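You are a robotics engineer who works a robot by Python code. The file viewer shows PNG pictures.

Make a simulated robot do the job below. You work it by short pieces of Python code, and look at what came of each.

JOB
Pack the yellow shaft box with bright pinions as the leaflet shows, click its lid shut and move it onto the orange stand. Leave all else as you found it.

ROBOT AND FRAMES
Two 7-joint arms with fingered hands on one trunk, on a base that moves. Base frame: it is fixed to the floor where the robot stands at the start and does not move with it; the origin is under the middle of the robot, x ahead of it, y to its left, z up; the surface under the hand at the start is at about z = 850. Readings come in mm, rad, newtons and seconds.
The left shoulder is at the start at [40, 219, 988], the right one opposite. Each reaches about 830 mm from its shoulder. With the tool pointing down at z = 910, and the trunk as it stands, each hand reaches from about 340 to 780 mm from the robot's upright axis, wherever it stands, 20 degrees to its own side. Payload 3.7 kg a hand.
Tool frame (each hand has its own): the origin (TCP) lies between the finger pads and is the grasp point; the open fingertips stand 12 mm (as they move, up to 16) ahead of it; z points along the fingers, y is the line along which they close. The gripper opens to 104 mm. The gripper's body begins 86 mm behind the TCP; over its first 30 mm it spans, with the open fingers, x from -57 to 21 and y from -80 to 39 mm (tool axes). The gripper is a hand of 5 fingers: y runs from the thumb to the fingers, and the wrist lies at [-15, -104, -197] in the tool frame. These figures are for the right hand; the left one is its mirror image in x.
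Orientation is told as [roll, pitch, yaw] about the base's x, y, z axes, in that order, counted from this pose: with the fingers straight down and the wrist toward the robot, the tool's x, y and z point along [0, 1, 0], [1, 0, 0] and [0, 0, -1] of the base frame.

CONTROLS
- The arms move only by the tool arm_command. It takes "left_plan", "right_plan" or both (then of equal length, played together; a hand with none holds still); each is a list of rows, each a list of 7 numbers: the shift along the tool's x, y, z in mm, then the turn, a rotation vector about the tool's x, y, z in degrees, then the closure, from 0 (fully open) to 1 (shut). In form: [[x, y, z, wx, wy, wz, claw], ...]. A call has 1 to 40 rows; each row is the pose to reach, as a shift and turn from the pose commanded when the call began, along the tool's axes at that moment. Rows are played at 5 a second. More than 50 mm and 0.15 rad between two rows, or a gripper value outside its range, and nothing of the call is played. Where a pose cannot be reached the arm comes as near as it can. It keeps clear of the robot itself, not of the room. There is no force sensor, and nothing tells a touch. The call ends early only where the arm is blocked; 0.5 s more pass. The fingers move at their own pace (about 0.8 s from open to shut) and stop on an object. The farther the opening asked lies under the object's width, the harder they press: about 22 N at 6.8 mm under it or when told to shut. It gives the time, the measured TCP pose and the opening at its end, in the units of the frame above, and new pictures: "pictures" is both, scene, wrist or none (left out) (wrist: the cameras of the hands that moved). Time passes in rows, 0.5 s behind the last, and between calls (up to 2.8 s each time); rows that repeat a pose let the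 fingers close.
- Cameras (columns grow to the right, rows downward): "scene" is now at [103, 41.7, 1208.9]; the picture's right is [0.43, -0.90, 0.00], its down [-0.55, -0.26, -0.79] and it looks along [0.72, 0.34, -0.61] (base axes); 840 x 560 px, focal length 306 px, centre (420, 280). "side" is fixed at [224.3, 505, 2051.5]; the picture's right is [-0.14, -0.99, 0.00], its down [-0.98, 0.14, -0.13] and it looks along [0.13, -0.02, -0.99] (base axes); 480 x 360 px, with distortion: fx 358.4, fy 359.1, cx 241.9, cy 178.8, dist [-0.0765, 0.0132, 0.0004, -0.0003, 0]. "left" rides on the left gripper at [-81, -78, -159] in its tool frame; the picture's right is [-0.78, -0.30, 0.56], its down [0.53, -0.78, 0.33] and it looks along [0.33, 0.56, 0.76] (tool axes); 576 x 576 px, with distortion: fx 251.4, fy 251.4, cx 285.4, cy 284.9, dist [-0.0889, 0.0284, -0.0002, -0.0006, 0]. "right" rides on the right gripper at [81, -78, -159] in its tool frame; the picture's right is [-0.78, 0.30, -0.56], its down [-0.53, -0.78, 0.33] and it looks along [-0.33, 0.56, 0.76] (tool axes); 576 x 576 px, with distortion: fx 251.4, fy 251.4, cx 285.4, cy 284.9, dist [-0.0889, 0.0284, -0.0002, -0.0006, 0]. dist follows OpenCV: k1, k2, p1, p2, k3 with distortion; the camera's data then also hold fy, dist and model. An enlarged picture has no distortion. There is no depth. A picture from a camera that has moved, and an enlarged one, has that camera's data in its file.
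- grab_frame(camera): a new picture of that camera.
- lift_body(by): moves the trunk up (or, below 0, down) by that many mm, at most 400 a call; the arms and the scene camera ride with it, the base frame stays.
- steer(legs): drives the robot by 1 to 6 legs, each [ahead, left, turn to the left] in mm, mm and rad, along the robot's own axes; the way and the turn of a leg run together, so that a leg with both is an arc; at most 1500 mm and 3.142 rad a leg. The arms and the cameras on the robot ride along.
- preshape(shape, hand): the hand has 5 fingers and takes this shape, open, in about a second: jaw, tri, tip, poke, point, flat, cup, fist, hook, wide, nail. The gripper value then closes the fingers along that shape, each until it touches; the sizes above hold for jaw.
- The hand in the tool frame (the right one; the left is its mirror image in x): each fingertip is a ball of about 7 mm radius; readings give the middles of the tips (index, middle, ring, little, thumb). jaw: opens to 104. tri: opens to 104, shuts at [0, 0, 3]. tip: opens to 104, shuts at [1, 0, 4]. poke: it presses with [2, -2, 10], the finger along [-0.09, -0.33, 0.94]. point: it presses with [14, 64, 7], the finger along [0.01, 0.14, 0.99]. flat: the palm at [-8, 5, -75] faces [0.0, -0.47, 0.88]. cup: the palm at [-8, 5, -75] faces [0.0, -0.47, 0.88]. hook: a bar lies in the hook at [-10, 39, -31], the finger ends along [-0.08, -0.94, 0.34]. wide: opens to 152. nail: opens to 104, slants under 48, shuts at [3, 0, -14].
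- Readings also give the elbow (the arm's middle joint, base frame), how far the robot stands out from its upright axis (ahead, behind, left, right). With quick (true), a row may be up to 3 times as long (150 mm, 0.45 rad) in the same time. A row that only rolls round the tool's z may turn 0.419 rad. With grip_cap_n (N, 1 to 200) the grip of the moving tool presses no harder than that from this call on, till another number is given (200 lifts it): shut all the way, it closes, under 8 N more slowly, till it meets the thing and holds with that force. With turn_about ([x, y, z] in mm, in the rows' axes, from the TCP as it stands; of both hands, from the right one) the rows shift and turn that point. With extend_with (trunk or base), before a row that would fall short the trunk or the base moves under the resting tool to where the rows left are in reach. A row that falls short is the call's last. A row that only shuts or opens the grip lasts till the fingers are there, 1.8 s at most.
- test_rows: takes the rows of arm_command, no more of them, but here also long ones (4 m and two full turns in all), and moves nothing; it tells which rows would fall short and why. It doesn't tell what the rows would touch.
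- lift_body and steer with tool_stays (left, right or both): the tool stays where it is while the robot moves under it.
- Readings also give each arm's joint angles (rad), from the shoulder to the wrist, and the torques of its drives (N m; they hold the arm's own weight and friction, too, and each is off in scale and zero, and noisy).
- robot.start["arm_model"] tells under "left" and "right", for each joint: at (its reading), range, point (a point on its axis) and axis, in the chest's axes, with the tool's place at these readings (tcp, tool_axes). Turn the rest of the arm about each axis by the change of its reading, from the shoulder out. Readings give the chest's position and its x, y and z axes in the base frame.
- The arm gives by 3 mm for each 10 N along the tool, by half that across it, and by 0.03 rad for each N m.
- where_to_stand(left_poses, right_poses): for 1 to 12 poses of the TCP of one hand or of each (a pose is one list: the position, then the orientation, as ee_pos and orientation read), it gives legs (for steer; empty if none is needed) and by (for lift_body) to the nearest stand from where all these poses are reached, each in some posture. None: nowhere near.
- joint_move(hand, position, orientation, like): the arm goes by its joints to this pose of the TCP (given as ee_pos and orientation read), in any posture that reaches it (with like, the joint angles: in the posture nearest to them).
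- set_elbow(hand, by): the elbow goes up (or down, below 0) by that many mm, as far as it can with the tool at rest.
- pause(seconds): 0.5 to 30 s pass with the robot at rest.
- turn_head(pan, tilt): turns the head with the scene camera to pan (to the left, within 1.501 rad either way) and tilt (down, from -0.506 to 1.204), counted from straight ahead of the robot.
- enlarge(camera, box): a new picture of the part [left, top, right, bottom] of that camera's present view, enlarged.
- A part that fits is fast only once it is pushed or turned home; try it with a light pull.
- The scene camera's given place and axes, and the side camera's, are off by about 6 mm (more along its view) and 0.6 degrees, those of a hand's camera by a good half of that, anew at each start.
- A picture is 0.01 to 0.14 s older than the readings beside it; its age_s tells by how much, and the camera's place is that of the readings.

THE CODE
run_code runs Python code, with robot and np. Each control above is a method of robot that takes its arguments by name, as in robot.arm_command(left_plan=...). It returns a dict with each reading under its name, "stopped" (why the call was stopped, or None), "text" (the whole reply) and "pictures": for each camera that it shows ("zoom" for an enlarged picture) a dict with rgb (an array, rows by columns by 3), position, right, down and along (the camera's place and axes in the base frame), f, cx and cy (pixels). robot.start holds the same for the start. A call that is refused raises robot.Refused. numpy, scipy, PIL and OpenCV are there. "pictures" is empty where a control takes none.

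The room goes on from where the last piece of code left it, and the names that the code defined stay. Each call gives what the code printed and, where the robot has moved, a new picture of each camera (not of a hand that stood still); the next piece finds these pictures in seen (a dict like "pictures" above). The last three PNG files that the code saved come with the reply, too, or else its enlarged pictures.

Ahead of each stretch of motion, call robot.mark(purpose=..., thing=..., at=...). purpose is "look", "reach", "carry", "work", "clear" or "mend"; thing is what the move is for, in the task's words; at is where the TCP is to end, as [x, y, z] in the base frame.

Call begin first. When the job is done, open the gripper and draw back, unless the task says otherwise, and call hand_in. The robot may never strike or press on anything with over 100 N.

Request:
begin()

```text
The code runs in /workdir/runs/start0.
time_s: 0.0
left_ee_pos: [369.0, 399.6, 1054.7]
left_orientation: [-0.003, 0.001, -0.001]
left_grip_width: 103.5
left_shape: jaw
left_fingertips: [[-6.2, 57.7, 2.9], [11.1, 58.5, 3.9], [27.7, 60.0, -0.4], [43.0, 57.2, -18.7], [-0.2, -59.1, 2.3]]
left_joint angles: [0.262, 1.946, 0.379, 1.864, 1.895, -1.445, 0.414]
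left_joint torques: [4.94, 10.32, 5.56, -3.03, -0.3, 0.84, 0.04]
left_elbow: [27.6, 510.9, 1112.1]
right_ee_pos: [420.5, 65.1, 1019.6]
right_orientation: [-0.002, -0.001, 0.001]
right_grip_width: 103.6
right_shape: jaw
right_fingertips: [[5.1, 57.7, 2.8], [-11.3, 59.0, 4.2], [-27.7, 58.8, 0.3], [-43.2, 57.0, -18.5], [-0.2, -58.7, 2.3]]
right_joint angles: [2.115, 0.126, -1.4, 1.634, -1.663, 1.733, -1.649]
right_joint torques: [12.5, 2.26, 5.4, -2.33, -0.81, -0.18, -0.02]
right_elbow: [312.5, -237.7, 1151.4]
trunk travel left (down, up): [-225.0, 246.0]
robot x, y, heading: [-0.2, 1.5, -0.003]
stands out: [497.0, 428.0, 588.0, 293.0]
chest position: [0.1, 1.7, 986.9]
chest axes: [[1.0, 0.0, -0.0004], [0.0, 1.0, -0.0021], [0.0004, 0.0021, 1.0]]
head pan, tilt: [0.443, 0.654]
at 0 s; pictures: scene, right, left, side
```

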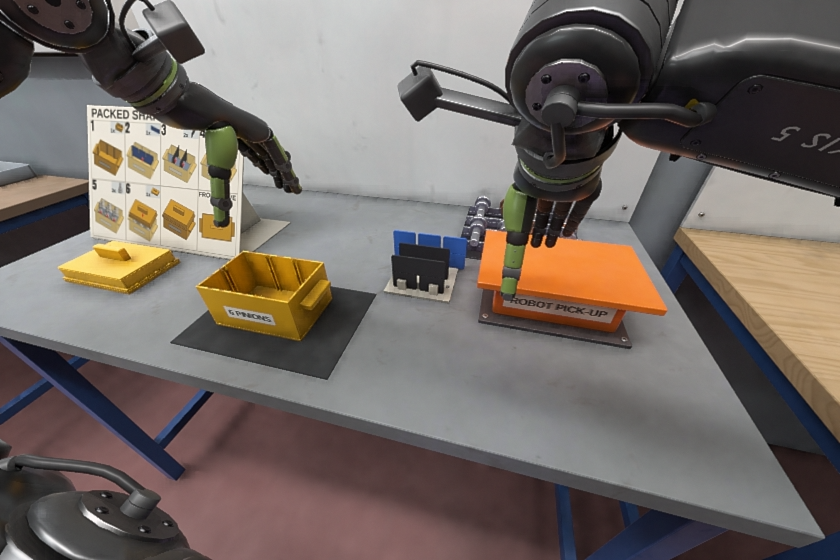

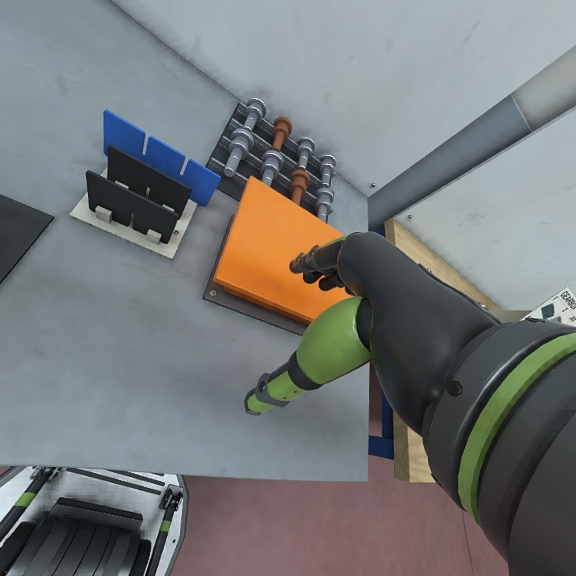

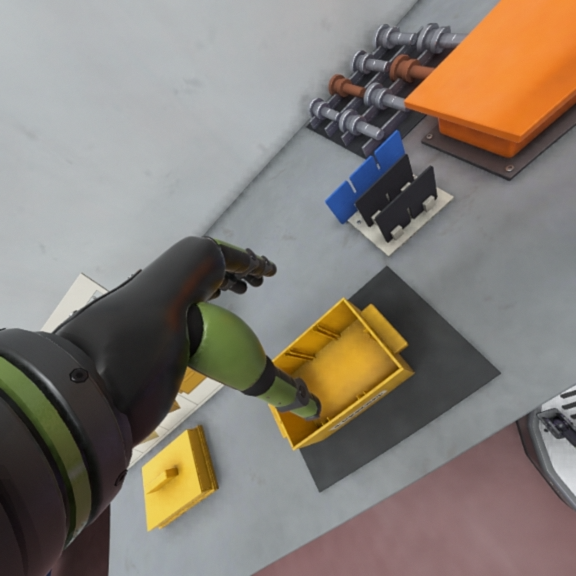

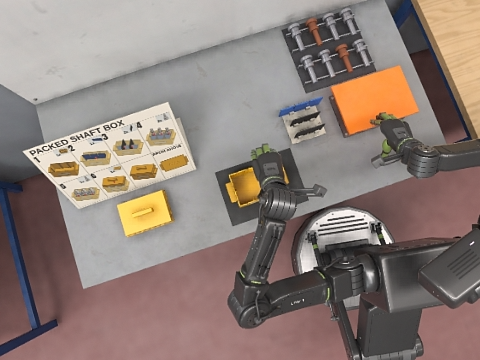

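```python
from PIL import Image
def zoom(cam, box, name=None):
    r = robot.enlarge(camera=cam, box=box)
    p = r['pictures']['zoom']
    if name: Image.fromarray(p['rgb']).save(name)
    return p
z1=zoom('scene',[80,95,250,265],'a.png')
z2=zoom('side',[20,95,210,215],'b.png')
z3=zoom('side',[265,0,425,150],'c.png')
print(z1['rgb'].shape, {k:v for k,v in z1.items() if k!='rgb'})
print(robot.start.keys())
for k,v in robot.start['pictures'].items(): print(k,{a:b for a,b in v.items() if a!='rgb'})
print(robot.start['arm_model'])
```

```text
(560, 840, 3) {'position': array([ 103. ,   41.7, 1208.9]), 'right': array([ 0.4285, -0.9035,  0.0017]), 'down': array([-0.5499, -0.2623, -0.793 ]), 'along': array([ 0.7169,  0.3389, -0.6093]), 'f': 1007.1, 'cx': 1260.0, 'cy': 609.4, 'age_s': 0.079}
dict_keys(['stopped', 'text', 'time_s', 'left_ee_pos', 'left_orientation', 'left_grip_width', 'left_shape', 'left_fingertips', 'left_joint angles', 'left_joint torques', 'left_elbow', 'right_ee_pos', 'right_orientation', 'right_grip_width', 'right_shape', 'right_fingertips', 'right_joint angles', 'right_joint torques', 'right_elbow', 'trunk travel left (down, up)', 'robot x, y, heading', 'stands out', 'chest position', 'chest axes', 'head pan, tilt', 'pictures', 'arm_model'])
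scene {'position': array([ 103. ,   41.7, 1208.9]), 'right': array([ 0.4285, -0.9035,  0.0017]), 'down': array([-0.5499, -0.2623, -0.793 ]), 'along': array([ 0.7169,  0.3389, -0.6093]), 'f': 305.7, 'cx': 420.0, 'cy': 280.0, 'age_s': 0.079}
right {'position': array([ 342.4,  146. , 1178.4]), 'right': array([ 0.2981, -0.775 ,  0.5572]), 'down': array([-0.777 , -0.5361, -0.33  ]), 'along': array([ 0.5545, -0.3346, -0.762 ]), 'f': 251.4, 'cx': 285.4, 'cy': 284.9, 'fy': 251.4, 'dist': array([-0.0889,  0.0284, -0.0002, -0.0006,  0.    ]), 'model': 'radial', 'age_s': 0.069}
left {'position': array([ 291.3,  319.3, 1212.9]), 'right': array([-0.2956, -0.7767, -0.5561]), 'down': array([-0.7769,  0.5342, -0.3332]), 'along': array([ 0.5559,  0.3336, -0.7614]), 'f': 251.4, 'cx': 285.4, 'cy': 284.9, 'fy': 251.4, 'dist': array([-0.0889,  0.0284, -0.0002, -0.0006,  0.    ]), 'model': 'radial', 'age_s': 0.072}
side {'position': array([ 224.3,  505. , 2051.5]), 'right': array([-0.1384, -0.9904,  0.    ]), 'down': array([-0.9815,  0.1372, -0.1332]), 'along': array([ 0.1319, -0.0184, -0.9911]), 'f': 358.4, 'cx': 241.9, 'cy': 178.8, 'fy': 359.1, 'dist': array([-0.0765,  0.0132,  0.0004, -0.0003,  0.    ]), 'model': 'radial', 'age_s': 0.088}
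{'left': {'at': [0.26232, 1.94622, 0.37874, 1.86419, 1.89543, -1.44513, 0.41312], 'range': [[-1.15192, 2.96706], [-0.40143, 2.56563], [-2.56563, 2.56563], [0.03491, 2.51327], [-2.86234, 2.86234], [-2.00713, 2.00713], [-3.00197, 3.00197]], 'point': [[39.6, 148.5, 0.9], [39.6, 217.1, 1.1], [30.5, 305.5, 34.9], [25.6, 509.2, 125.4], [103.4, 488.8, 177.3], [262.9, 409.2, 266.1], [296.0, 409.3, 222.2]], 'axis': [[0.0, -1.0, -0.0021], [0.9657, -0.0005, 0.2598], [0.0952, -0.9296, -0.356], [0.5816, 0.3422, -0.738], [-0.8009, 0.3997, -0.4459], [-0.3205, -0.9151, -0.2446], [-0.6021, -0.0026, 0.7984]], 'slides': [False, False, False, False, False, False, False], 'tcp': [367.4, 394.8, 68.9], 'tool_axes': [[-0.0001, 1.0, 0.0032], [1.0, 0.0001, 0.0004], [0.0004, 0.0032, -1.0]]}, 'right': {'at': [2.11482, 0.12497, -1.39958, 1.6331, -1.66312, 1.73364, -1.64881], 'range': [[-1.15192, 2.96706], [-0.40143, 2.56563], [-2.56563, 2.56563], [0.03491, 2.51327], [-2.86234, 2.86234], [-2.00713, 2.00713], [-3.00197, 3.00197]], 'point': [[39.6, -152.7, 0.3], [39.6, -221.2, 0.1], [120.4, -233.2, 49.0], [309.2, -241.5, 167.3], [322.8, -150.7, 194.6], [315.6, 45.0, 230.2], [348.7, 45.2, 186.3]], 'axis': [[0.0, -1.0, -0.0021], [0.5179, 0.0018, -0.8555], [0.8488, -0.1257, 0.5136], [-0.5284, -0.1708, 0.8316], [-0.0361, 0.9832, 0.179], [-0.7959, 0.0801, -0.6001], [0.6022, 0.0025, -0.7983]], 'slides': [False, False, False, False, False, False, False], 'tcp': [420.1, 60.7, 33.1], 'tool_axes': [[0.0001, 1.0, 0.0032], [1.0, -0.0001, 0.0005], [0.0005, 0.0032, -1.0]]}}
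at 0 s; pictures: a.png, b.png, c.png
```

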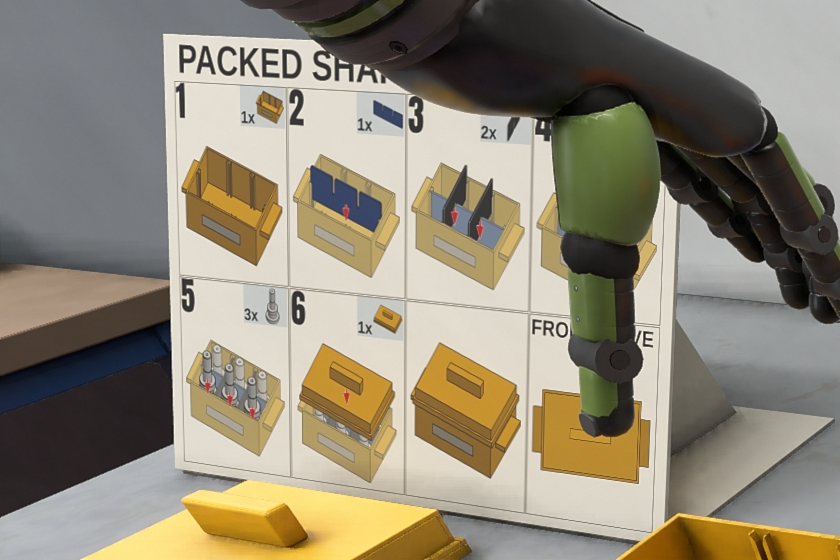

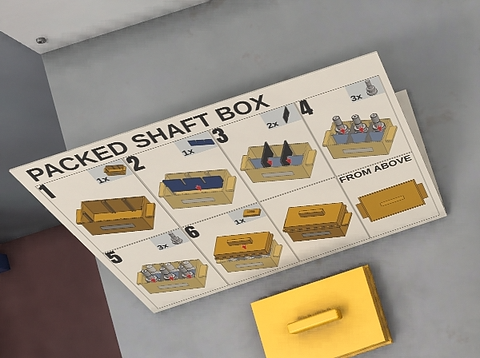

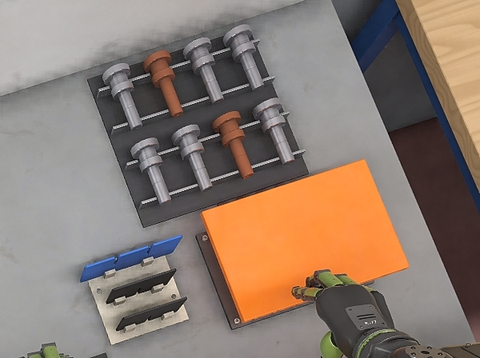

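```python
z1=zoom('scene',[110,115,200,180],'a.png')
z2=zoom('scene',[85,175,175,240],'b.png')
z3=zoom('side',[125,105,190,160],'c.png')
```

```text
at 0 s; pictures: a.png, b.png, c.png
```

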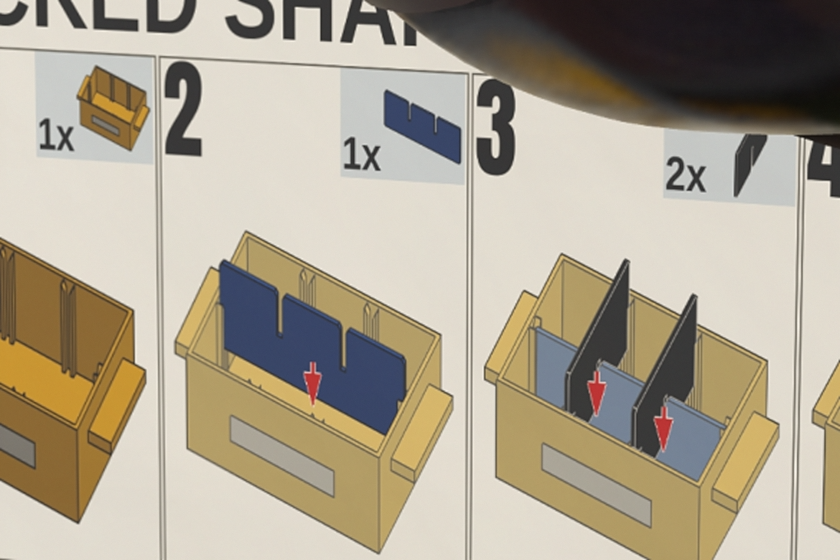

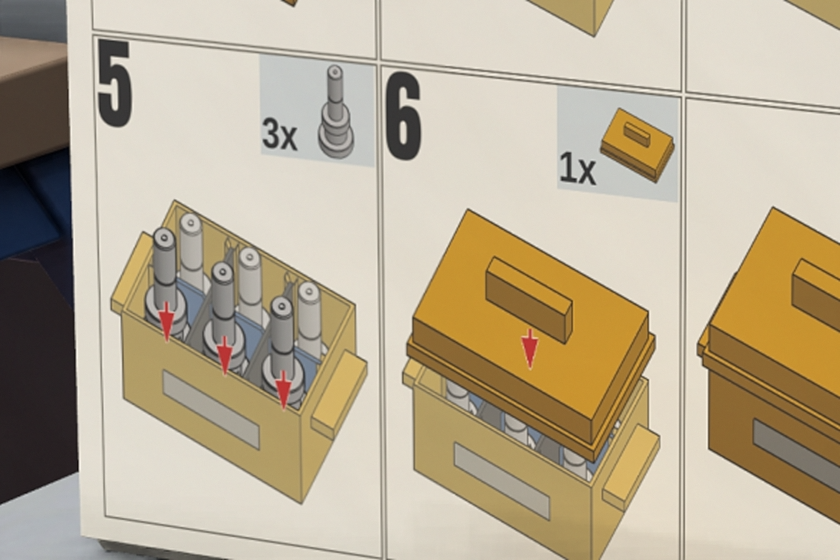

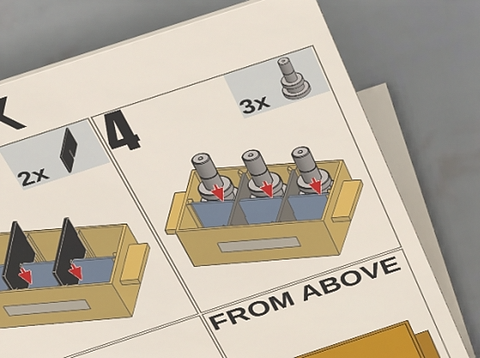

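```python
z1=zoom('scene',[185,240,345,350],'a.png')
z2=zoom('scene',[370,215,505,310],'b.png')
z3=zoom('right',[190,85,350,245],'c.png')
```

```text
at 0 s; pictures: a.png, b.png, c.png
```

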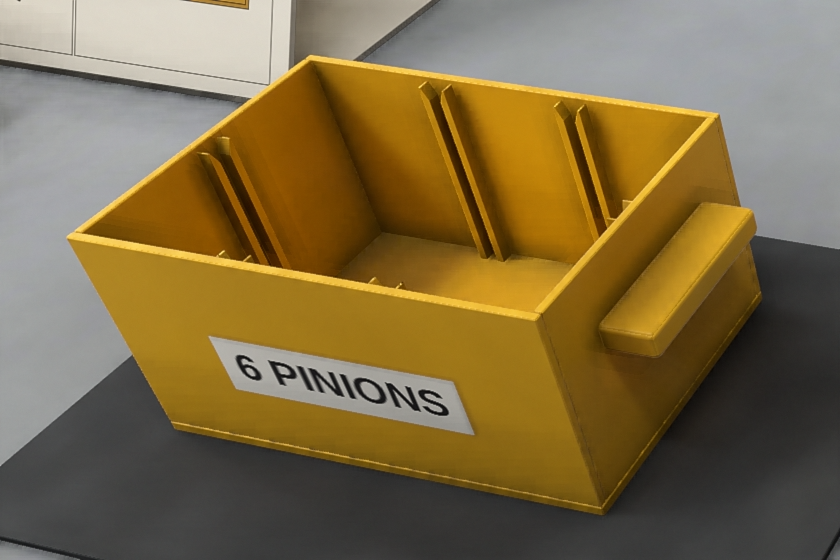

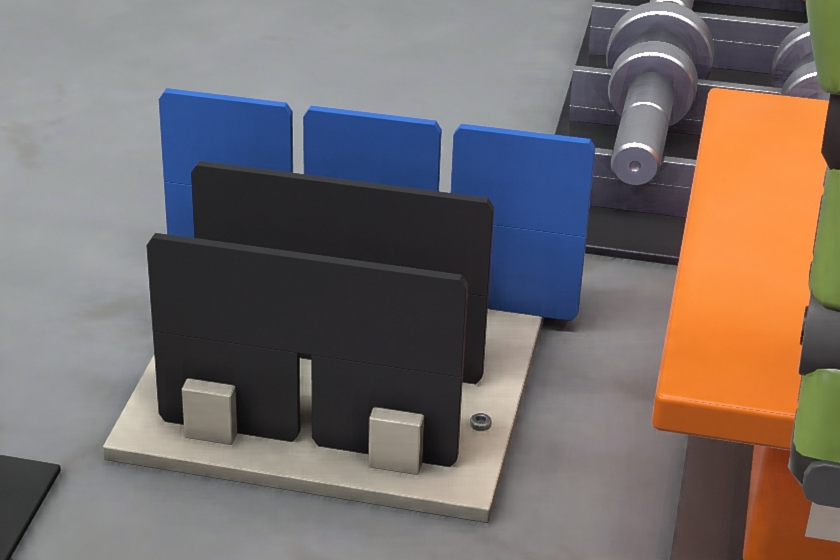

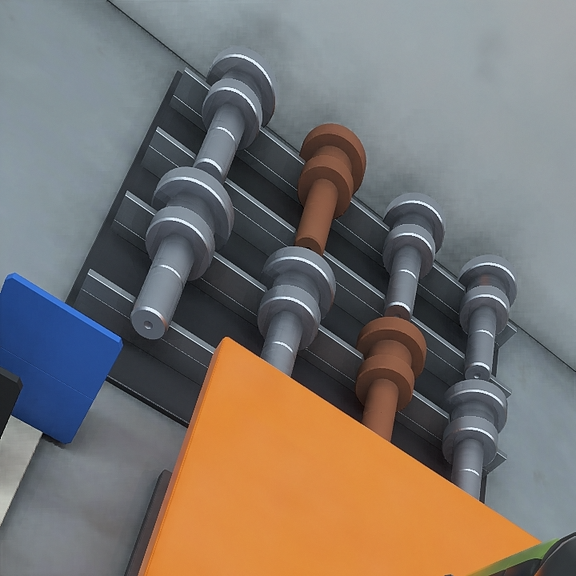

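```python
import cv2, pickle
from scipy.spatial.transform import Rotation as Rot
from scipy.optimize import least_squares
np.set_printoptions(precision=1, suppress=True, linewidth=160)
def ray(p,u,v):
    fy=p.get('fy',p['f'])
    if 'dist' in p and p['dist'] is not None:
        K=np.array([[p['f'],0,p['cx']],[0,fy,p['cy']],[0,0,1.]])
        x,y=cv2.undistortPointsIter(np.array([[[u,v]]],float),K,np.array(p['dist'],float),None,None,(3,50,1e-9))[0,0]
    else:
        x,y=(u-p['cx'])/p['f'],(v-p['cy'])/fy
    d=x*np.array(p['right'])+y*np.array(p['down'])+np.array(p['along'])
    return np.array(p['position'],float), d/np.linalg.norm(d)
def proj(p,P):
    P=np.atleast_2d(P)-p['position']
    z=P@p['along']; x=P@p['right']/z; y=P@p['down']/z
    if 'dist' in p and p['dist'] is not None:
        k1,k2,p1,p2,k3=p['dist']; r2=x*x+y*y; f=1+k1*r2+k2*r2*r2+k3*r2**3
        x,y=x*f+2*p1*x*y+p2*(r2+2*x*x), y*f+p1*(r2+2*y*y)+2*p2*x*y
    return np.stack([x*p['f']+p['cx'],y*p.get('fy',p['f'])+p['cy']],1)
def onz(p,u,v,z):
    o,d=ray(p,u,v); return o+d*(z-o[2])/d[2]
def tri(*obs):
    A=np.zeros((3,3));b=np.zeros(3);rs=[]
    for p,u,v in obs:
        o,d=ray(p,u,v);M=np.eye(3)-np.outer(d,d);A+=M;b+=M@o;rs.append((o,M))
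    X=np.linalg.solve(A,b)
    return X,np.array([np.linalg.norm(M@(X-o)) for o,M in rs])
Z={}
Z['sc_box']=z1; Z['sc_div']=z2; Z['r_pin']=z3
Z['l_box']=zoom('left',[260,285,430,455],'a.png')
Z['l_div']=zoom('left',[315,120,465,270],'b.png')
Z['r_div']=zoom('right',[60,95,230,265],'c.png')
```

```text
at 0 s; pictures: a.png, b.png, c.png
```

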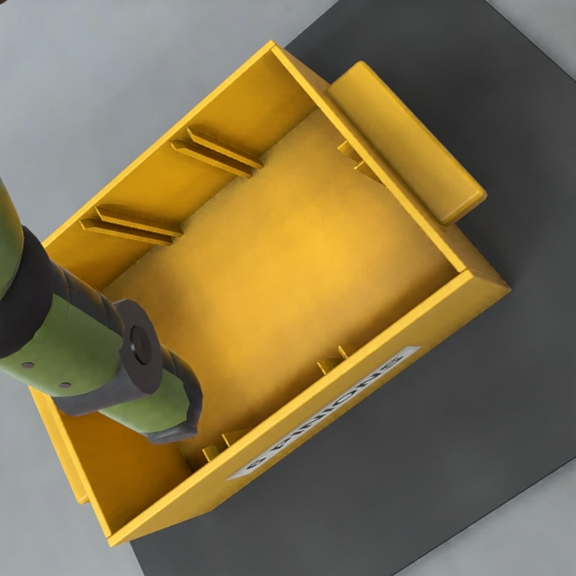

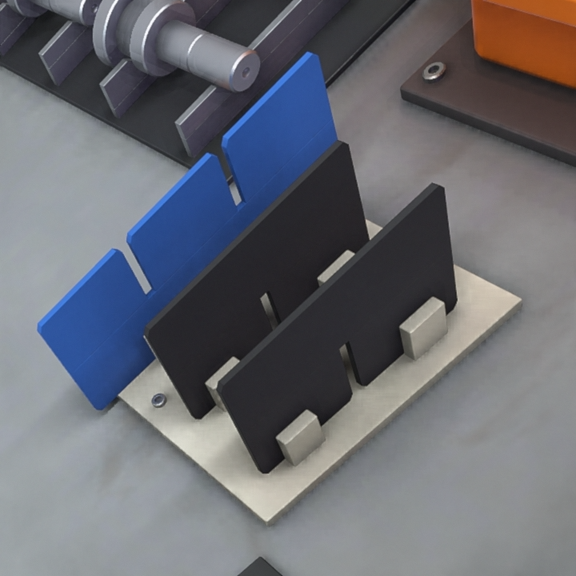

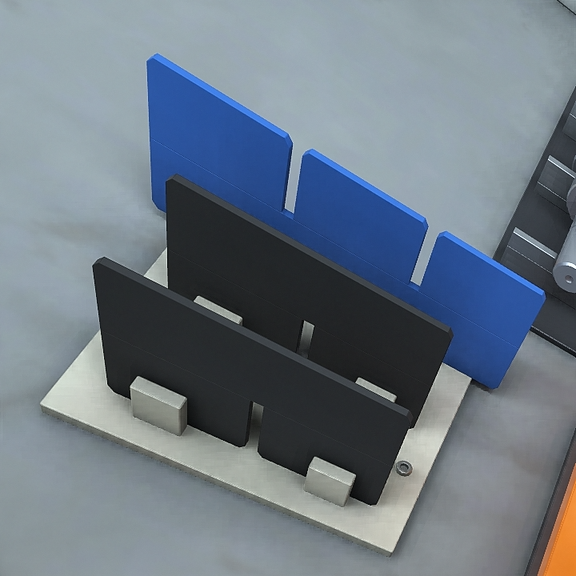

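```python
Z['l_pin']=zoom('left',[300,5,470,175],'a.png')
Z['sd_pin']=zoom('side',[275,0,395,90],'b.png')
Z['sd_box']=zoom('side',[205,140,315,230],'c.png')
```

```text
at 0 s; pictures: a.png, b.png, c.png
```

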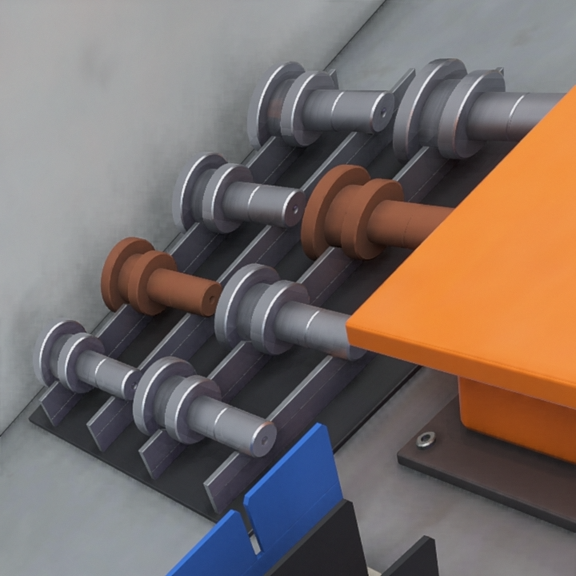

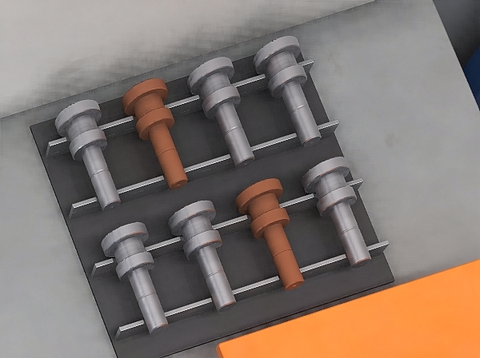

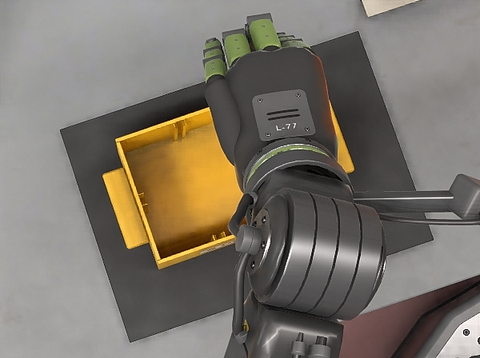

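```python
Z['l_lid']=zoom('left',[120,415,240,535],'a.png')
Z['sd_lid']=zoom('side',[105,183,185,243],'b.png')
Z['sc_lid']=zoom('scene',[50,222,190,315],'c.png')
```

```text
at 0 s; pictures: a.png, b.png, c.png
```

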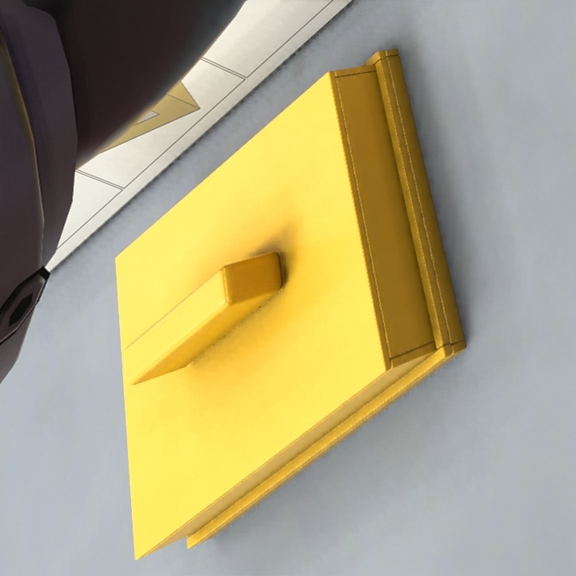

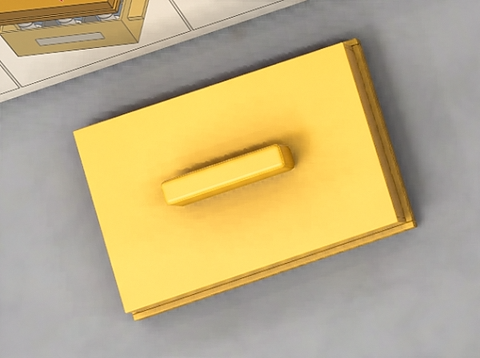

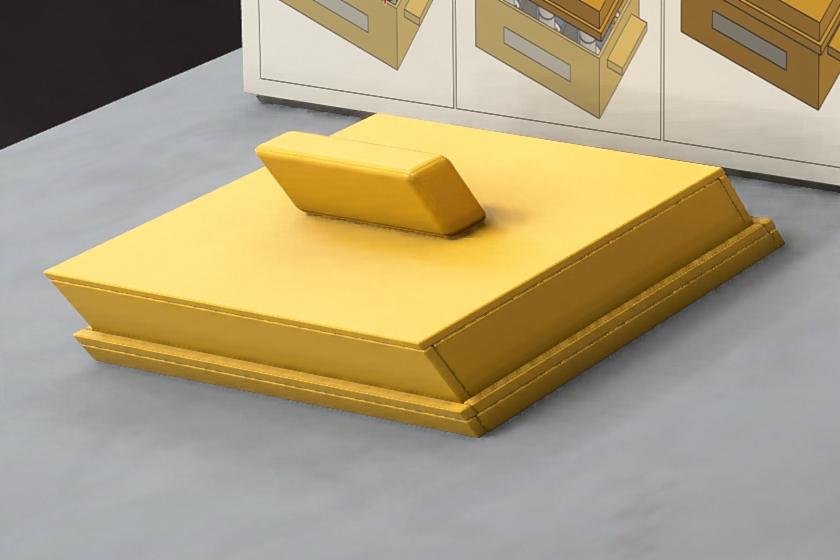

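```python
def T(name,*o):
    X,e=tri(*[(Z[k],u,v) for k,u,v in o]); print(name,X,e); return X
bNL=T('box NL',('sc_box',67,237),('l_box',110,546),('sd_box',159,269))
bNR=T('box NR',('sc_box',540,319),('l_box',474,275))
bFR=T('box FR',('sc_box',720,114),('l_box',272,40))
bFL=T('box FL',('sc_box',310,55),('sd_box',115,139))
T('box NR bot',('sc_box',603,515),('l_box',511,290))
print(np.linalg.norm(bNL-bNR),np.linalg.norm(bNR-bFR))
a=T('blue L',('sc_div',163,90),('l_div',39,326),('r_div',152,55))
b=T('blue R',('sc_div',592,140),('l_div',314,53),('r_div',544,291)); print(np.linalg.norm(a-b),np.degrees(np.arctan2(*(a-b)[:2])))
a=T('k1 L',('sc_div',152,236),('l_div',221,384),('r_div',100,258))
b=T('k1 R',('sc_div',465,276),('l_div',438,184),('r_div',411,413)); print(np.linalg.norm(a-b),np.degrees(np.arctan2(*(a-b)[:2])))
a=T('k2 L',('sc_div',196,163),('l_div',146,331),('r_div',173,175))
b=T('k2 R',('sc_div',491,199),('l_div',343,142),('r_div',452,331)); print(np.linalg.norm(a-b),np.degrees(np.arctan2(*(a-b)[:2])))
a=T('base L',('sc_div',104,449),('l_div',268,521),('r_div',40,405))
b=T('base R',('sc_div',489,511),('l_div',521,299),('r_div',391,552)); print(np.linalg.norm(a-b),np.degrees(np.arctan2(*(a-b)[:2])))
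T('pin0 tip',('sc_div',635,165),('l_div',246,72),('r_pin',149,324),('l_pin',264,439))
T('lid NL',('sc_lid',44,274),('l_lid',136,560),('sd_lid',124,313))
T('lid NR',('sc_lid',421,346),('l_lid',388,369),('sd_lid',397,222))
T('lid FR',('sc_lid',723,168),('l_lid',329,71),('sd_lid',343,42))
T('lid FL',('sc_lid',378,114),('l_lid',115,258),('sd_lid',73,131))
T('lid NR bot',('sc_lid',480,437),('l_lid',452,355))
T('stand FL',('sc_div',710,89),('l_pin',347,320),('r_pin',225,337),('sd_pin',217,344))
```

```text
box NL [288.9 507.8 919.3] [5.  9.9 6. ]
box NR [327.3 358.4 908. ] [3.4 3.4]
box FR [437.2 382.  907.1] [5.2 5.2]
box FL [391.1 525.3 916.7] [2.8 2.8]
box NR bot [326.8 359.2 824. ] [4. 4.]
154.63958022946238 112.44348927182786
blue L [602.1 334.1 906. ] [7.7 7.  1.7]
blue R [628.5 182.9 909. ] [7.5 5.5 2.2]
153.43385494952895 -9.907555978218658
k1 L [515.4 289.5 906.2] [6.9 6.6 1.7]
k1 R [533.6 191.5 907.7] [6.4 5.6 0.9]
99.72221817063787 -10.510335944830343
k2 L [562.  299.1 905.3] [7.  6.3 1.5]
k2 R [578.9 200.3 907.6] [6.8 5.5 1.3]
100.29988583500558 -9.699200128818074
base L [494.7 301.1 830.2] [6.2 6.8 1.8]
base R [518.6 173.  832.3] [6.5 6.7 0.4]
130.27340118775112 -10.559140311544004
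pin0 tip [703.1 184.2 861.8] [10.3  4.8  0.4  5.5]
lid NL [247.3 892.  869.8] [ 9.3 10.6  3.3]
lid NR [277.2 737.  869.2] [ 8.1 10.1  3.8]
lid FR [381.4 755.  871.7] [ 9.2 10.9  3.5]
lid FL [351.5 910.  871.5] [10.2 11.3  3.2]
lid NR bot [280.4 790.8 800.6] [3.1 3.1]
stand FL [640.8 151.4 932.3] [8.7 9.1 3.9 4.4]
at 0 s; pictures: none, as the robot has not moved
```

```python
Z['sc_stand']=zoom('scene',[465,220,675,360],'a.png')
Z['r_stand']=zoom('right',[190,165,370,345],'b.png')
Z['l_stand']=zoom('left',[396,10,576,190],'c.png')
```

```text
at 0 s; pictures: a.png, b.png, c.png
```

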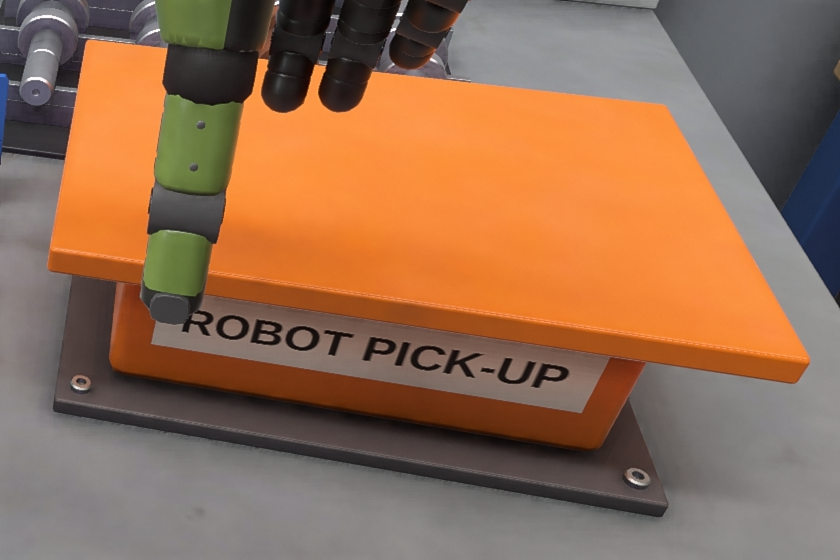

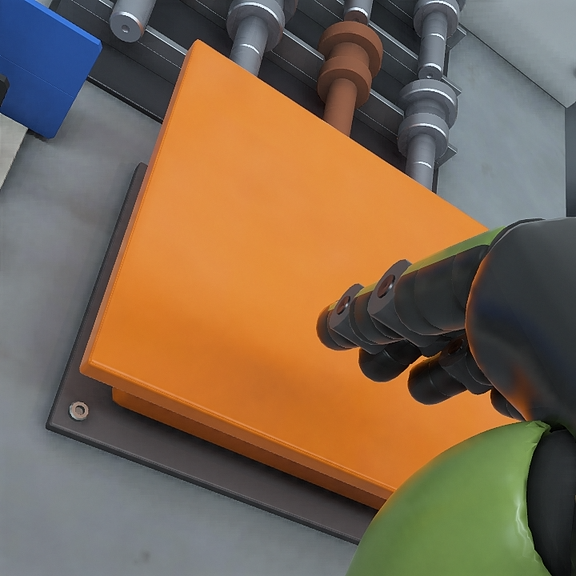

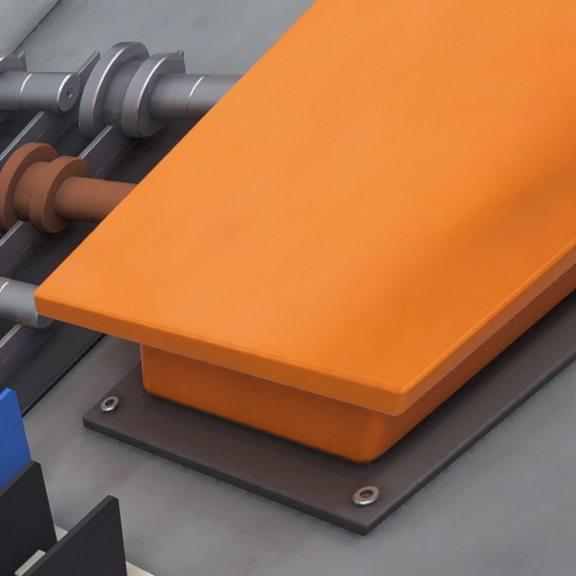

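```python
Z['sc_mat']=zoom('scene',[165,245,385,390],'a.png')
Z['l_mat']=zoom('left',[275,260,515,500],'b.png')
Z['sd_div']=zoom('side',[270,85,355,150],'c.png')
```

```text
at 0 s; pictures: a.png, b.png, c.png
```

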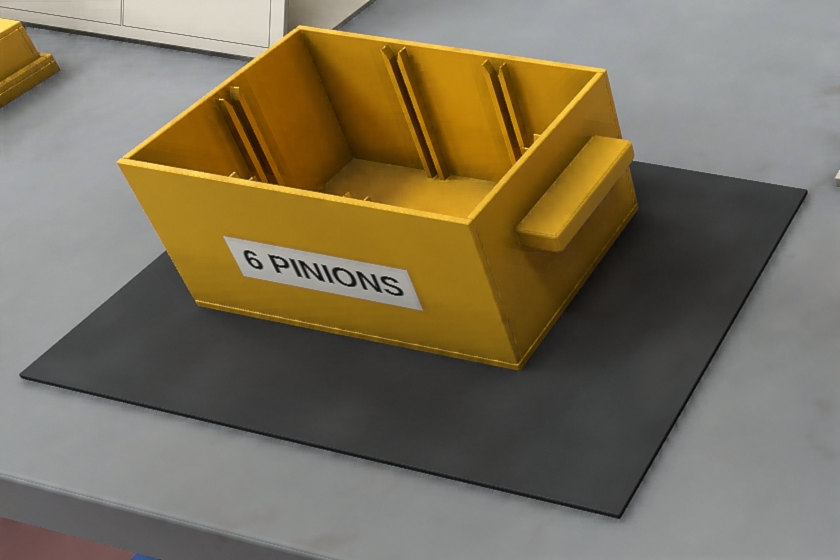

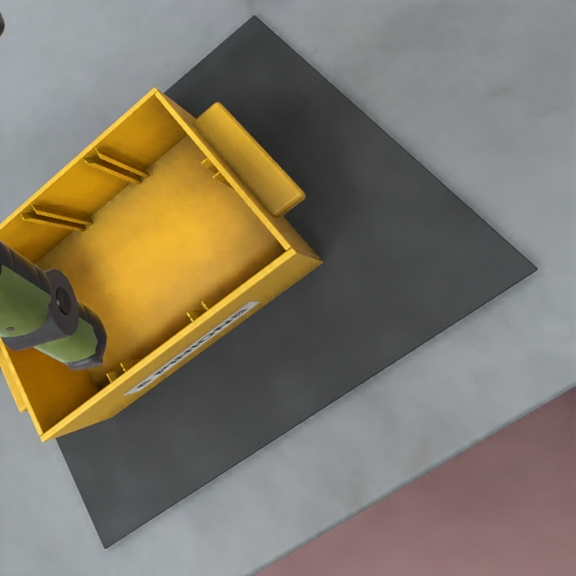

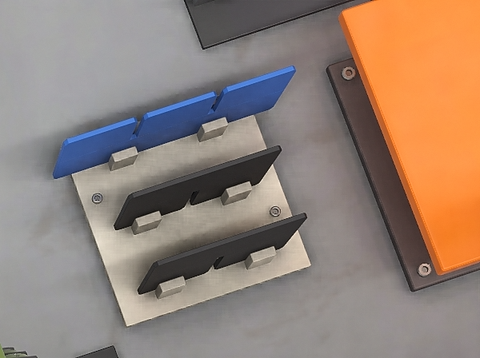

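```python
Z['sd_rob']=zoom('side',[240,170,480,350],'a.png')
Z['sd_stand']=zoom('side',[320,55,440,145],'b.png')
Z['r_mat']=zoom('right',[0,170,120,290],'c.png')
```

```text
at 0 s; pictures: a.png, b.png, c.png
```

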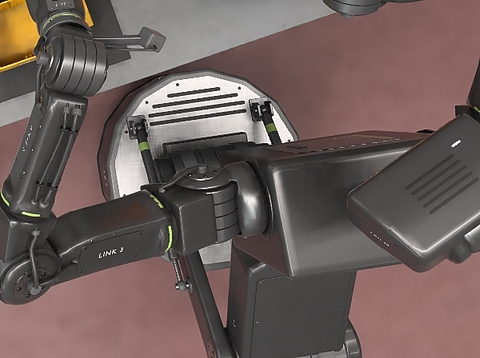

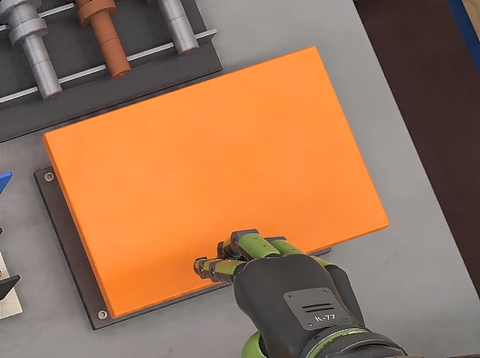

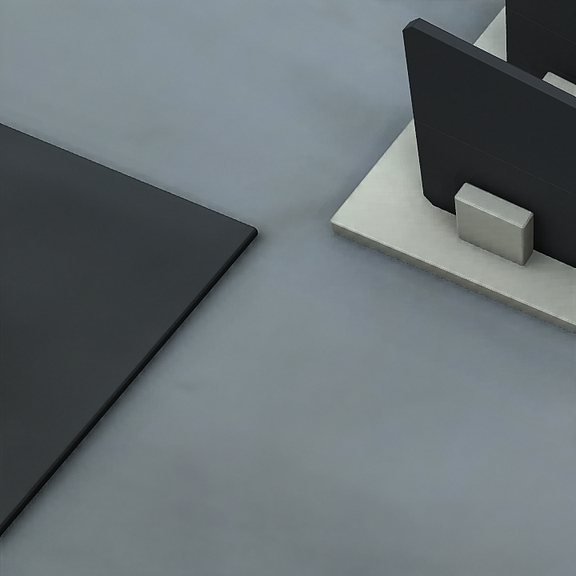

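```python
CAM={'sc':'scene','sd':'side','l':'left','r':'right'}
OBS={
'bNL':[('sc_box',67,237),('l_box',110,546),('sd_box',159,269),('sc_mat',118,162),('l_mat',42,441)],
'bNR':[('sc_box',540,319),('l_box',474,275),('sc_mat',470,224),('l_mat',296,251)],
'bFR':[('sc_box',720,114),('l_box',272,40),('sc_mat',606,69),('l_mat',155,88)],
'bFL':[('sc_box',310,55),('sd_box',115,139),('sc_mat',300,26)],
'bNRb':[('sc_box',603,515),('l_box',511,290),('sc_mat',519,370),('l_mat',323,262)],
'blL':[('sc_div',165,90),('l_div',40,324),('r_div',154,56),('sd_div',66,141)],
'blR':[('sc_div',590,140),('l_div',312,54),('r_div',543,290),('sd_div',294,67)],
'k1L':[('sc_div',154,236),('l_div',222,383),('r_div',101,258),('sd_div',155,263)],
'k1R':[('sc_div',463,276),('l_div',437,185),('r_div',410,412),('sd_div',304,214)],
'k2L':[('sc_div',198,163),('l_div',147,330),('r_div',174,175),('sd_div',130,196)],
'k2R':[('sc_div',489,199),('l_div',342,143),('r_div',451,330),('sd_div',279,147)],
'baseL':[('sc_div',104,449),('l_div',268,521),('r_div',40,405),('sd_div',127,325),('r_mat',331,222)],
'baseR':[('sc_div',489,511),('l_div',521,299),('r_div',391,552),('sd_div',310,264)],
'scrR':[('sc_div',481,420),('r_div',404,467),('sd_div',275,211)],
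'scrL':[('l_div',158,400),('sd_div',97,198)],
'p0':[('sc_div',635,165),('l_div',246,72),('r_pin',149,324),('l_pin',264,439),('sc_stand',36,92),('r_stand',126,29)],
'lidNL':[('sc_lid',44,274),('l_lid',136,560),('sd_lid',124,313)],
'lidNR':[('sc_lid',421,346),('l_lid',388,369),('sd_lid',397,222)],
'lidFR':[('sc_lid',723,168),('l_lid',329,71),('sd_lid',343,42)],
'lidFL':[('sc_lid',378,114),('l_lid',115,258),('sd_lid',73,131)],
'stFL':[('sc_div',710,89),('l_pin',347,320),('r_pin',225,337),('sd_pin',217,344),('sc_stand',86,41),('r_stand',196,39),('l_stand',34,293),('sd_stand',44,134)],
'stNL':[('sc_stand',50,250),('r_stand',88,365),('l_stand',404,391),('sd_stand',114,316)],
'stNR':[('sc_stand',809,362),('sd_stand',389,224)],
'stFR':[('sc_stand',665,104),('sd_stand',315,46)],
'sscrN':[('sc_stand',80,382),('r_stand',78,410),('l_stand',366,494),('sd_stand',102,314),('sd_div',424,269)],
'sscrF':[('l_stand',110,403),('sd_stand',49,177),('sd_div',348,73),('l_div',434,70),('l_pin',426,438)],
'matNL':[('sc_mat',20,375),('l_mat',106,548),('sd_box',130,342)],
'matNR':[('sc_mat',620,515),('l_mat',537,268),('sd_box',433,240)],
'matFR':[('sc_mat',807,189),('l_mat',254,15),('sd_box',358,31),('r_mat',257,229),('l_div',261,556),('sc_div',60,464),('sd_div',113,346)],
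}
DELTA={c:np.zeros(6) for c in ['scene','side','left','right']}
def camof(k): return CAM[k.split('_')[0]]
def corr(p,d):
    R=np.stack([p['right'],p['down'],p['along']],1)
    U,_,Vt=np.linalg.svd(R);R=U@Vt
    R2=R@Rot.from_rotvec(d[3:]).as_matrix()
    q={k:v for k,v in p.items()}
    q['position']=np.array(p['position'])+R@d[:3]; q['right'],q['down'],q['along']=R2.T
    return q
def C(k): return corr(Z[k],DELTA[camof(k)])
SIG={'scene':(5,5,8,.008,.008,.008),'side':(5,5,8,.008,.008,.008),'left':(2.5,2.5,4,.005,.005,.005),'right':(2.5,2.5,4,.005,.005,.005)}
def BA(OBS,extra=None,verbose=True):
    names=list(OBS); cams=list(DELTA)
    P0=[tri(*[(C(k),u,v) for k,u,v in OBS[n]])[0] for n in names]
    x0=np.r_[np.concatenate([DELTA[c] for c in cams]),np.ravel(P0)]
    keys=sorted({k for n in names for k,_,_ in OBS[n]})
    def res(x,det=False):
        D={c:x[6*i:6*i+6] for i,c in enumerate(cams)}; P=dict(zip(names,x[24:].reshape(-1,3)))
        cc={k:corr(Z[k],D[camof(k)]) for k in keys}
        r=[];dd=[]
        for n in names:
            for k,u,v in OBS[n]:
                e=proj(cc[k],P[n])[0]-(u,v); r+=list(e/1.5); dd.append((n,k,e))
        for c in cams: r+=list(D[c]/np.array(SIG[c]))
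        if extra: r+=list(extra(P))
        return (D,P,dd) if det else np.array(r)
    s=least_squares(res,x0,loss='soft_l1',x_scale=np.r_[np.tile([1,1,1,.002,.002,.002],4),np.ones(len(x0)-24)])
    D,P,dd=res(s.x,True)
    if verbose:
        for c in cams: print(c,D[c][:3],np.degrees(D[c][3:]).round(2).tolist())
        print('rms',np.sqrt(np.mean([e@e for _,_,e in dd])),[(n,k,e.round(1).tolist()) for n,k,e in dd if np.linalg.norm(e)>3])
    return D,P
def extra(P):
    r=[]
    for g in (['bNL','bNR','bFR','bFL'],['blL','blR','k1L','k1R','k2L','k2R'],['baseL','baseR'],['lidNL','lidNR','lidFR','lidFL'],['stFL','stNL','stNR','stFR'],['matNL','matNR','matFR','bNRb']):
        z=np.array([P[n][2] for n in g]); r+=list((z-z.mean())/0.4)
    return r
D,P=BA(OBS,extra); DELTA.update(D)
for n in P: print(n,P[n])
def da(a,b): d=P[a]-P[b]; print(a,b,round(np.linalg.norm(d),1),round(np.degrees(np.arctan2(d[1],d[0])),2))
for a,b in [('bNL','bNR'),('bFL','bFR'),('bFR','bNR'),('bFL','bNL'),('blL','blR'),('k1L','k1R'),('k2L','k2R'),('baseL','baseR'),('lidNL','lidNR'),('lidFL','lidFR'),('lidFR','lidNR'),('stFL','stFR'),('stFL','stNL'),('matNL','matNR'),('matFR','matNR')]: da(a,b)
```

```text
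scene [ 1.1 -9.2  1.6] [0.32, -0.01, 0.39]
side [-0.3 -2.1 -4.4] [0.1, -0.08, -0.07]
left [ 2.4  0.5 -0.5] [-0.24, 0.41, 0.21]
right [-1.1 -0.3 -0.8] [-0.03, -0.21, -0.1]
rms 1.1575888402071242 [('bNL', 'sd_box', [-1.7, -5.7]), ('stFL', 'l_pin', [-0.4, 3.5]), ('stNL', 'r_stand', [-0.0, -3.3])]
bNL [293.  505.4 929.1]
bNR [324.  351.2 929. ]
bFR [426.7 372.  929.1]
bFL [395.9 525.6 929.1]
bNRb [323.3 352.  848.7]
blL [586.8 326.3 922.2]
blR [614.1 183.3 922.3]
k1L [504.6 284.6 922.2]
k1R [522.5 191.8 922.3]
k2L [548.2 293.1 922.1]
k2R [565.7 200.  922.3]
baseL [484.  295.9 850.6]
baseR [507.7 173.8 850.5]
scrR [544.9 190.9 853.5]
scrL [568.6 302.5 854. ]
p0 [684.3 184.6 875.8]
lidNL [251.  888.4 878.8]
lidNR [280.4 733.2 878.7]
lidFR [384.1 753.  879. ]
lidFL [354.7 907.7 879. ]
stFL [639.9 152.  935.9]
stNL [473.3 120.5 935.8]
stNR [ 519.9 -125.8  935.8]
stFR [687.  -94.4 936. ]
sscrN [493.4 104.5 856.8]
sscrF [627.6 130.1 857.3]
matNL [235.  536.9 848.6]
matNR [285.8 270.4 848.5]
matFR [473.2 305.8 848.6]
bNL bNR 157.3 101.36
bFL bFR 156.7 101.33
bFR bNR 104.8 11.48
bFL bNL 104.9 11.13
blL blR 145.6 100.82
k1L k1R 94.6 100.92
k2L k2R 94.7 100.65
baseL baseR 124.4 100.95
lidNL lidNR 157.9 100.71
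lidFL lidFR 157.5 100.75
lidFR lidNR 105.6 10.79
stFL stFR 250.9 100.83
stFL stNL 169.6 10.74
matNL matNR 271.3 100.8
matFR matNR 190.7 10.68
at 0 s; pictures: none, as the robot has not moved
```

```python
TH=np.radians(10.8)
RT=Rot.from_rotvec([0,0,TH]).as_matrix()   # table->base
def tb(p): return np.asarray(p,float)@RT.T
def bt(p): return np.asarray(p,float)@RT
for n in P: print(n,bt(P[n]))
Z['sd_p1']=zoom('side',[295,42,355,87],'a.png')
Z['l_p1']=zoom('left',[300,65,396,161],'b.png')
Z['r_p1']=zoom('right',[205,92,301,188],'c.png')
```

```text
bNL [382.5 441.6 929.1]
bNR [384.  284.2 929. ]
bFR [488.8 285.5 929.1]
bFL [487.4 442.2 929.1]
bNRb [383.5 285.1 848.7]
blL [637.5 210.6 922.2]
blR [637.6  65.  922.3]
k1L [549.  185.  922.2]
k1R [549.2  90.4 922.3]
k2L [593.4 185.2 922.1]
k2R [593.2  90.5 922.3]
baseL [530.9 200.  850.6]
baseR [531.3  75.6 850.5]
scrR [571.   85.4 853.5]
scrL [615.2 190.6 854. ]
p0 [706.7  53.1 875.8]
lidNL [413.  825.6 878.8]
lidNR [412.8 667.7 878.7]
lidFR [518.4 667.7 879. ]
lidFL [518.5 825.2 879. ]
stFL [657.1  29.4 935.9]
stNL [487.5  29.6 935.8]
stNR [ 487.1 -221.   935.8]
stFR [ 657.2 -221.5  936. ]
sscrN [504.2  10.2 856.8]
sscrF [640.8  10.2 857.3]
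matNL [331.4 483.4 848.6]
matNR [331.4 212.1 848.5]
matFR [522.2 211.7 848.6]
at 0 s; pictures: a.png, b.png, c.png
```

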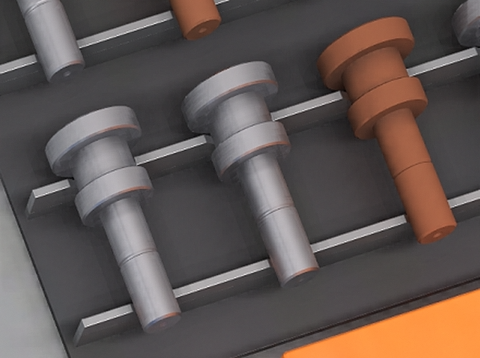

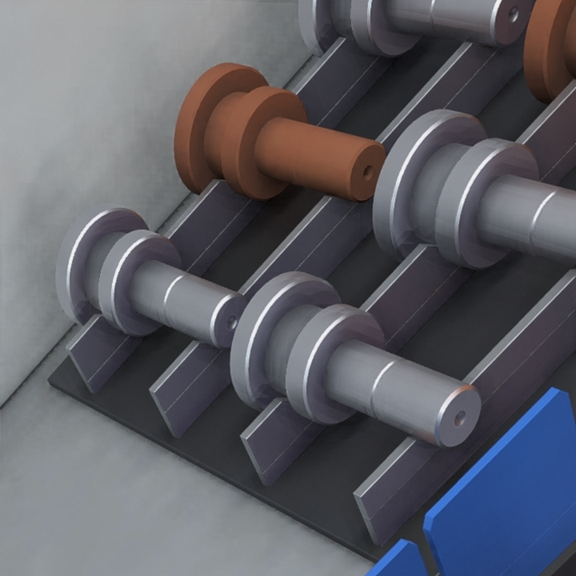

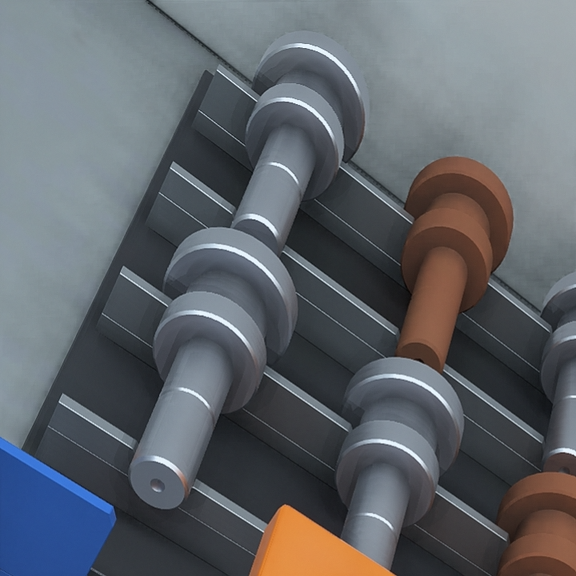

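```python
def TT(*o):
    X,e=tri(*[(C(k),u,v) for k,u,v in o]); return bt(X),e
print('p0',TT(('l_p1',461,417),('r_p1',157,486),('sd_p1',162,325),('sc_div',635,165)))
print('p4',TT(('l_p1',232,322),('sd_p1',68,72),('sd_pin',111,206)))
print('p5',TT(('l_p1',368,172),('r_p1',421,358),('sd_p1',203,31)))
print('p6',TT(('l_pin',295,209),('r_pin',398,316),('sd_pin',246,162)))
print('p7',TT(('l_pin',386,112),('r_pin',476,374),('sd_pin',313,141)))
for nm,k,u,v in [('p0','sd_pin',158,329),('p1','sd_pin',226,306),('p2','sd_pin',294,285),('p3','sd_pin',361,262),('p4','sd_pin',111,206),('p5','sd_pin',178,185),('p6','sd_pin',246,162),('p7','sd_pin',313,141),('p1','sd_p1',299,278)]:
    print(nm,bt(onz(C(k),u,v,875.8)))
print('rail ends',TT(('l_p1',357,497),('r_p1',62,396),('sd_p1',81,322)),TT(('l_p1',242,438),('r_p1',123,269),('sd_p1',32,193)))
print('plate',TT(('l_p1',48,380),('r_p1',205,71),('sd_pin',30,126)))
def overlay(p,polys,name,scale=1,col=(255,0,0)):
    im=p['rgb'].copy()
    if scale!=1: im=cv2.resize(im,None,fx=scale,fy=scale,interpolation=cv2.INTER_CUBIC)
    for pl in polys:
        uv=proj(p,np.array(pl))
        if np.any((np.array(pl)-p['position'])@p['along']<5): continue
        uv=(uv+0.5)*scale-0.5
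        cv2.polylines(im,[np.round(uv*16).astype(np.int32)],False,col,1,cv2.LINE_AA,4)
    Image.fromarray(im).save(name)
def circ(c,a,r,n=40):
    a=np.array(a,float)/np.linalg.norm(a); u=np.cross(a,[0.3,0.5,0.81]);u/=np.linalg.norm(u);v=np.cross(a,u)
    t=np.linspace(0,2*np.pi,n); return c+r*(np.outer(np.cos(t),u)+np.outer(np.sin(t),v))
PROF=[(0,8),(24,8),(49,8),(49,16),(58,16),(75,20),(85,20)]
def pinpoly(tip,a):  # a: head->tip
    return [circ(tip-np.array(a)*s,a,r) for s,r in PROF]
pl=pinpoly(tb([706.7,53.1,875.8]),tb([-1,0,0]))
overlay(C('sd_p1'),pl,'a.png',2);overlay(C('l_p1'),pl,'b.png',1.5);overlay(C('r_p1'),pl,'c.png',1.5)
```

```text
p0 (array([705.8,  53.3, 876.1]), array([0.2, 0.2, 0.3, 0.2]))
p4 (array([834.1,  52.8, 875. ]), array([0.4, 0.8, 0.4]))
p5 (array([831.5, -12.1, 878.5]), array([1.2, 1.2, 0.2]))
p6 (array([834.7, -80.6, 875.4]), array([0.5, 0.4, 0.5]))
p7 (array([ 833.6, -146.7,  875.7]), array([1.1, 1.6, 1.1]))
p0 [707.2  53.7 875.8]
p1 [708.  -13.3 875.8]
p2 [706.9 -79.9 875.8]
p3 [ 708.  -146.7  875.8]
p4 [833.9  53.5 875.8]
p5 [833.4 -12.8 875.8]
p6 [834.4 -81.  875.8]
p7 [ 833.9 -147.9  875.8]
p1 [706.9 -13.  875.8]
rail ends (array([720.4,  86.5, 871.8]), array([0.6, 0.7, 0.1])) (array([785.5,  86.7, 872.3]), array([0.4, 0.5, 0.2]))
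plate (array([947.2,  90.5, 848.5]), array([0.5, 0.5, 0.5]))
at 0 s; pictures: a.png, b.png, c.png
```

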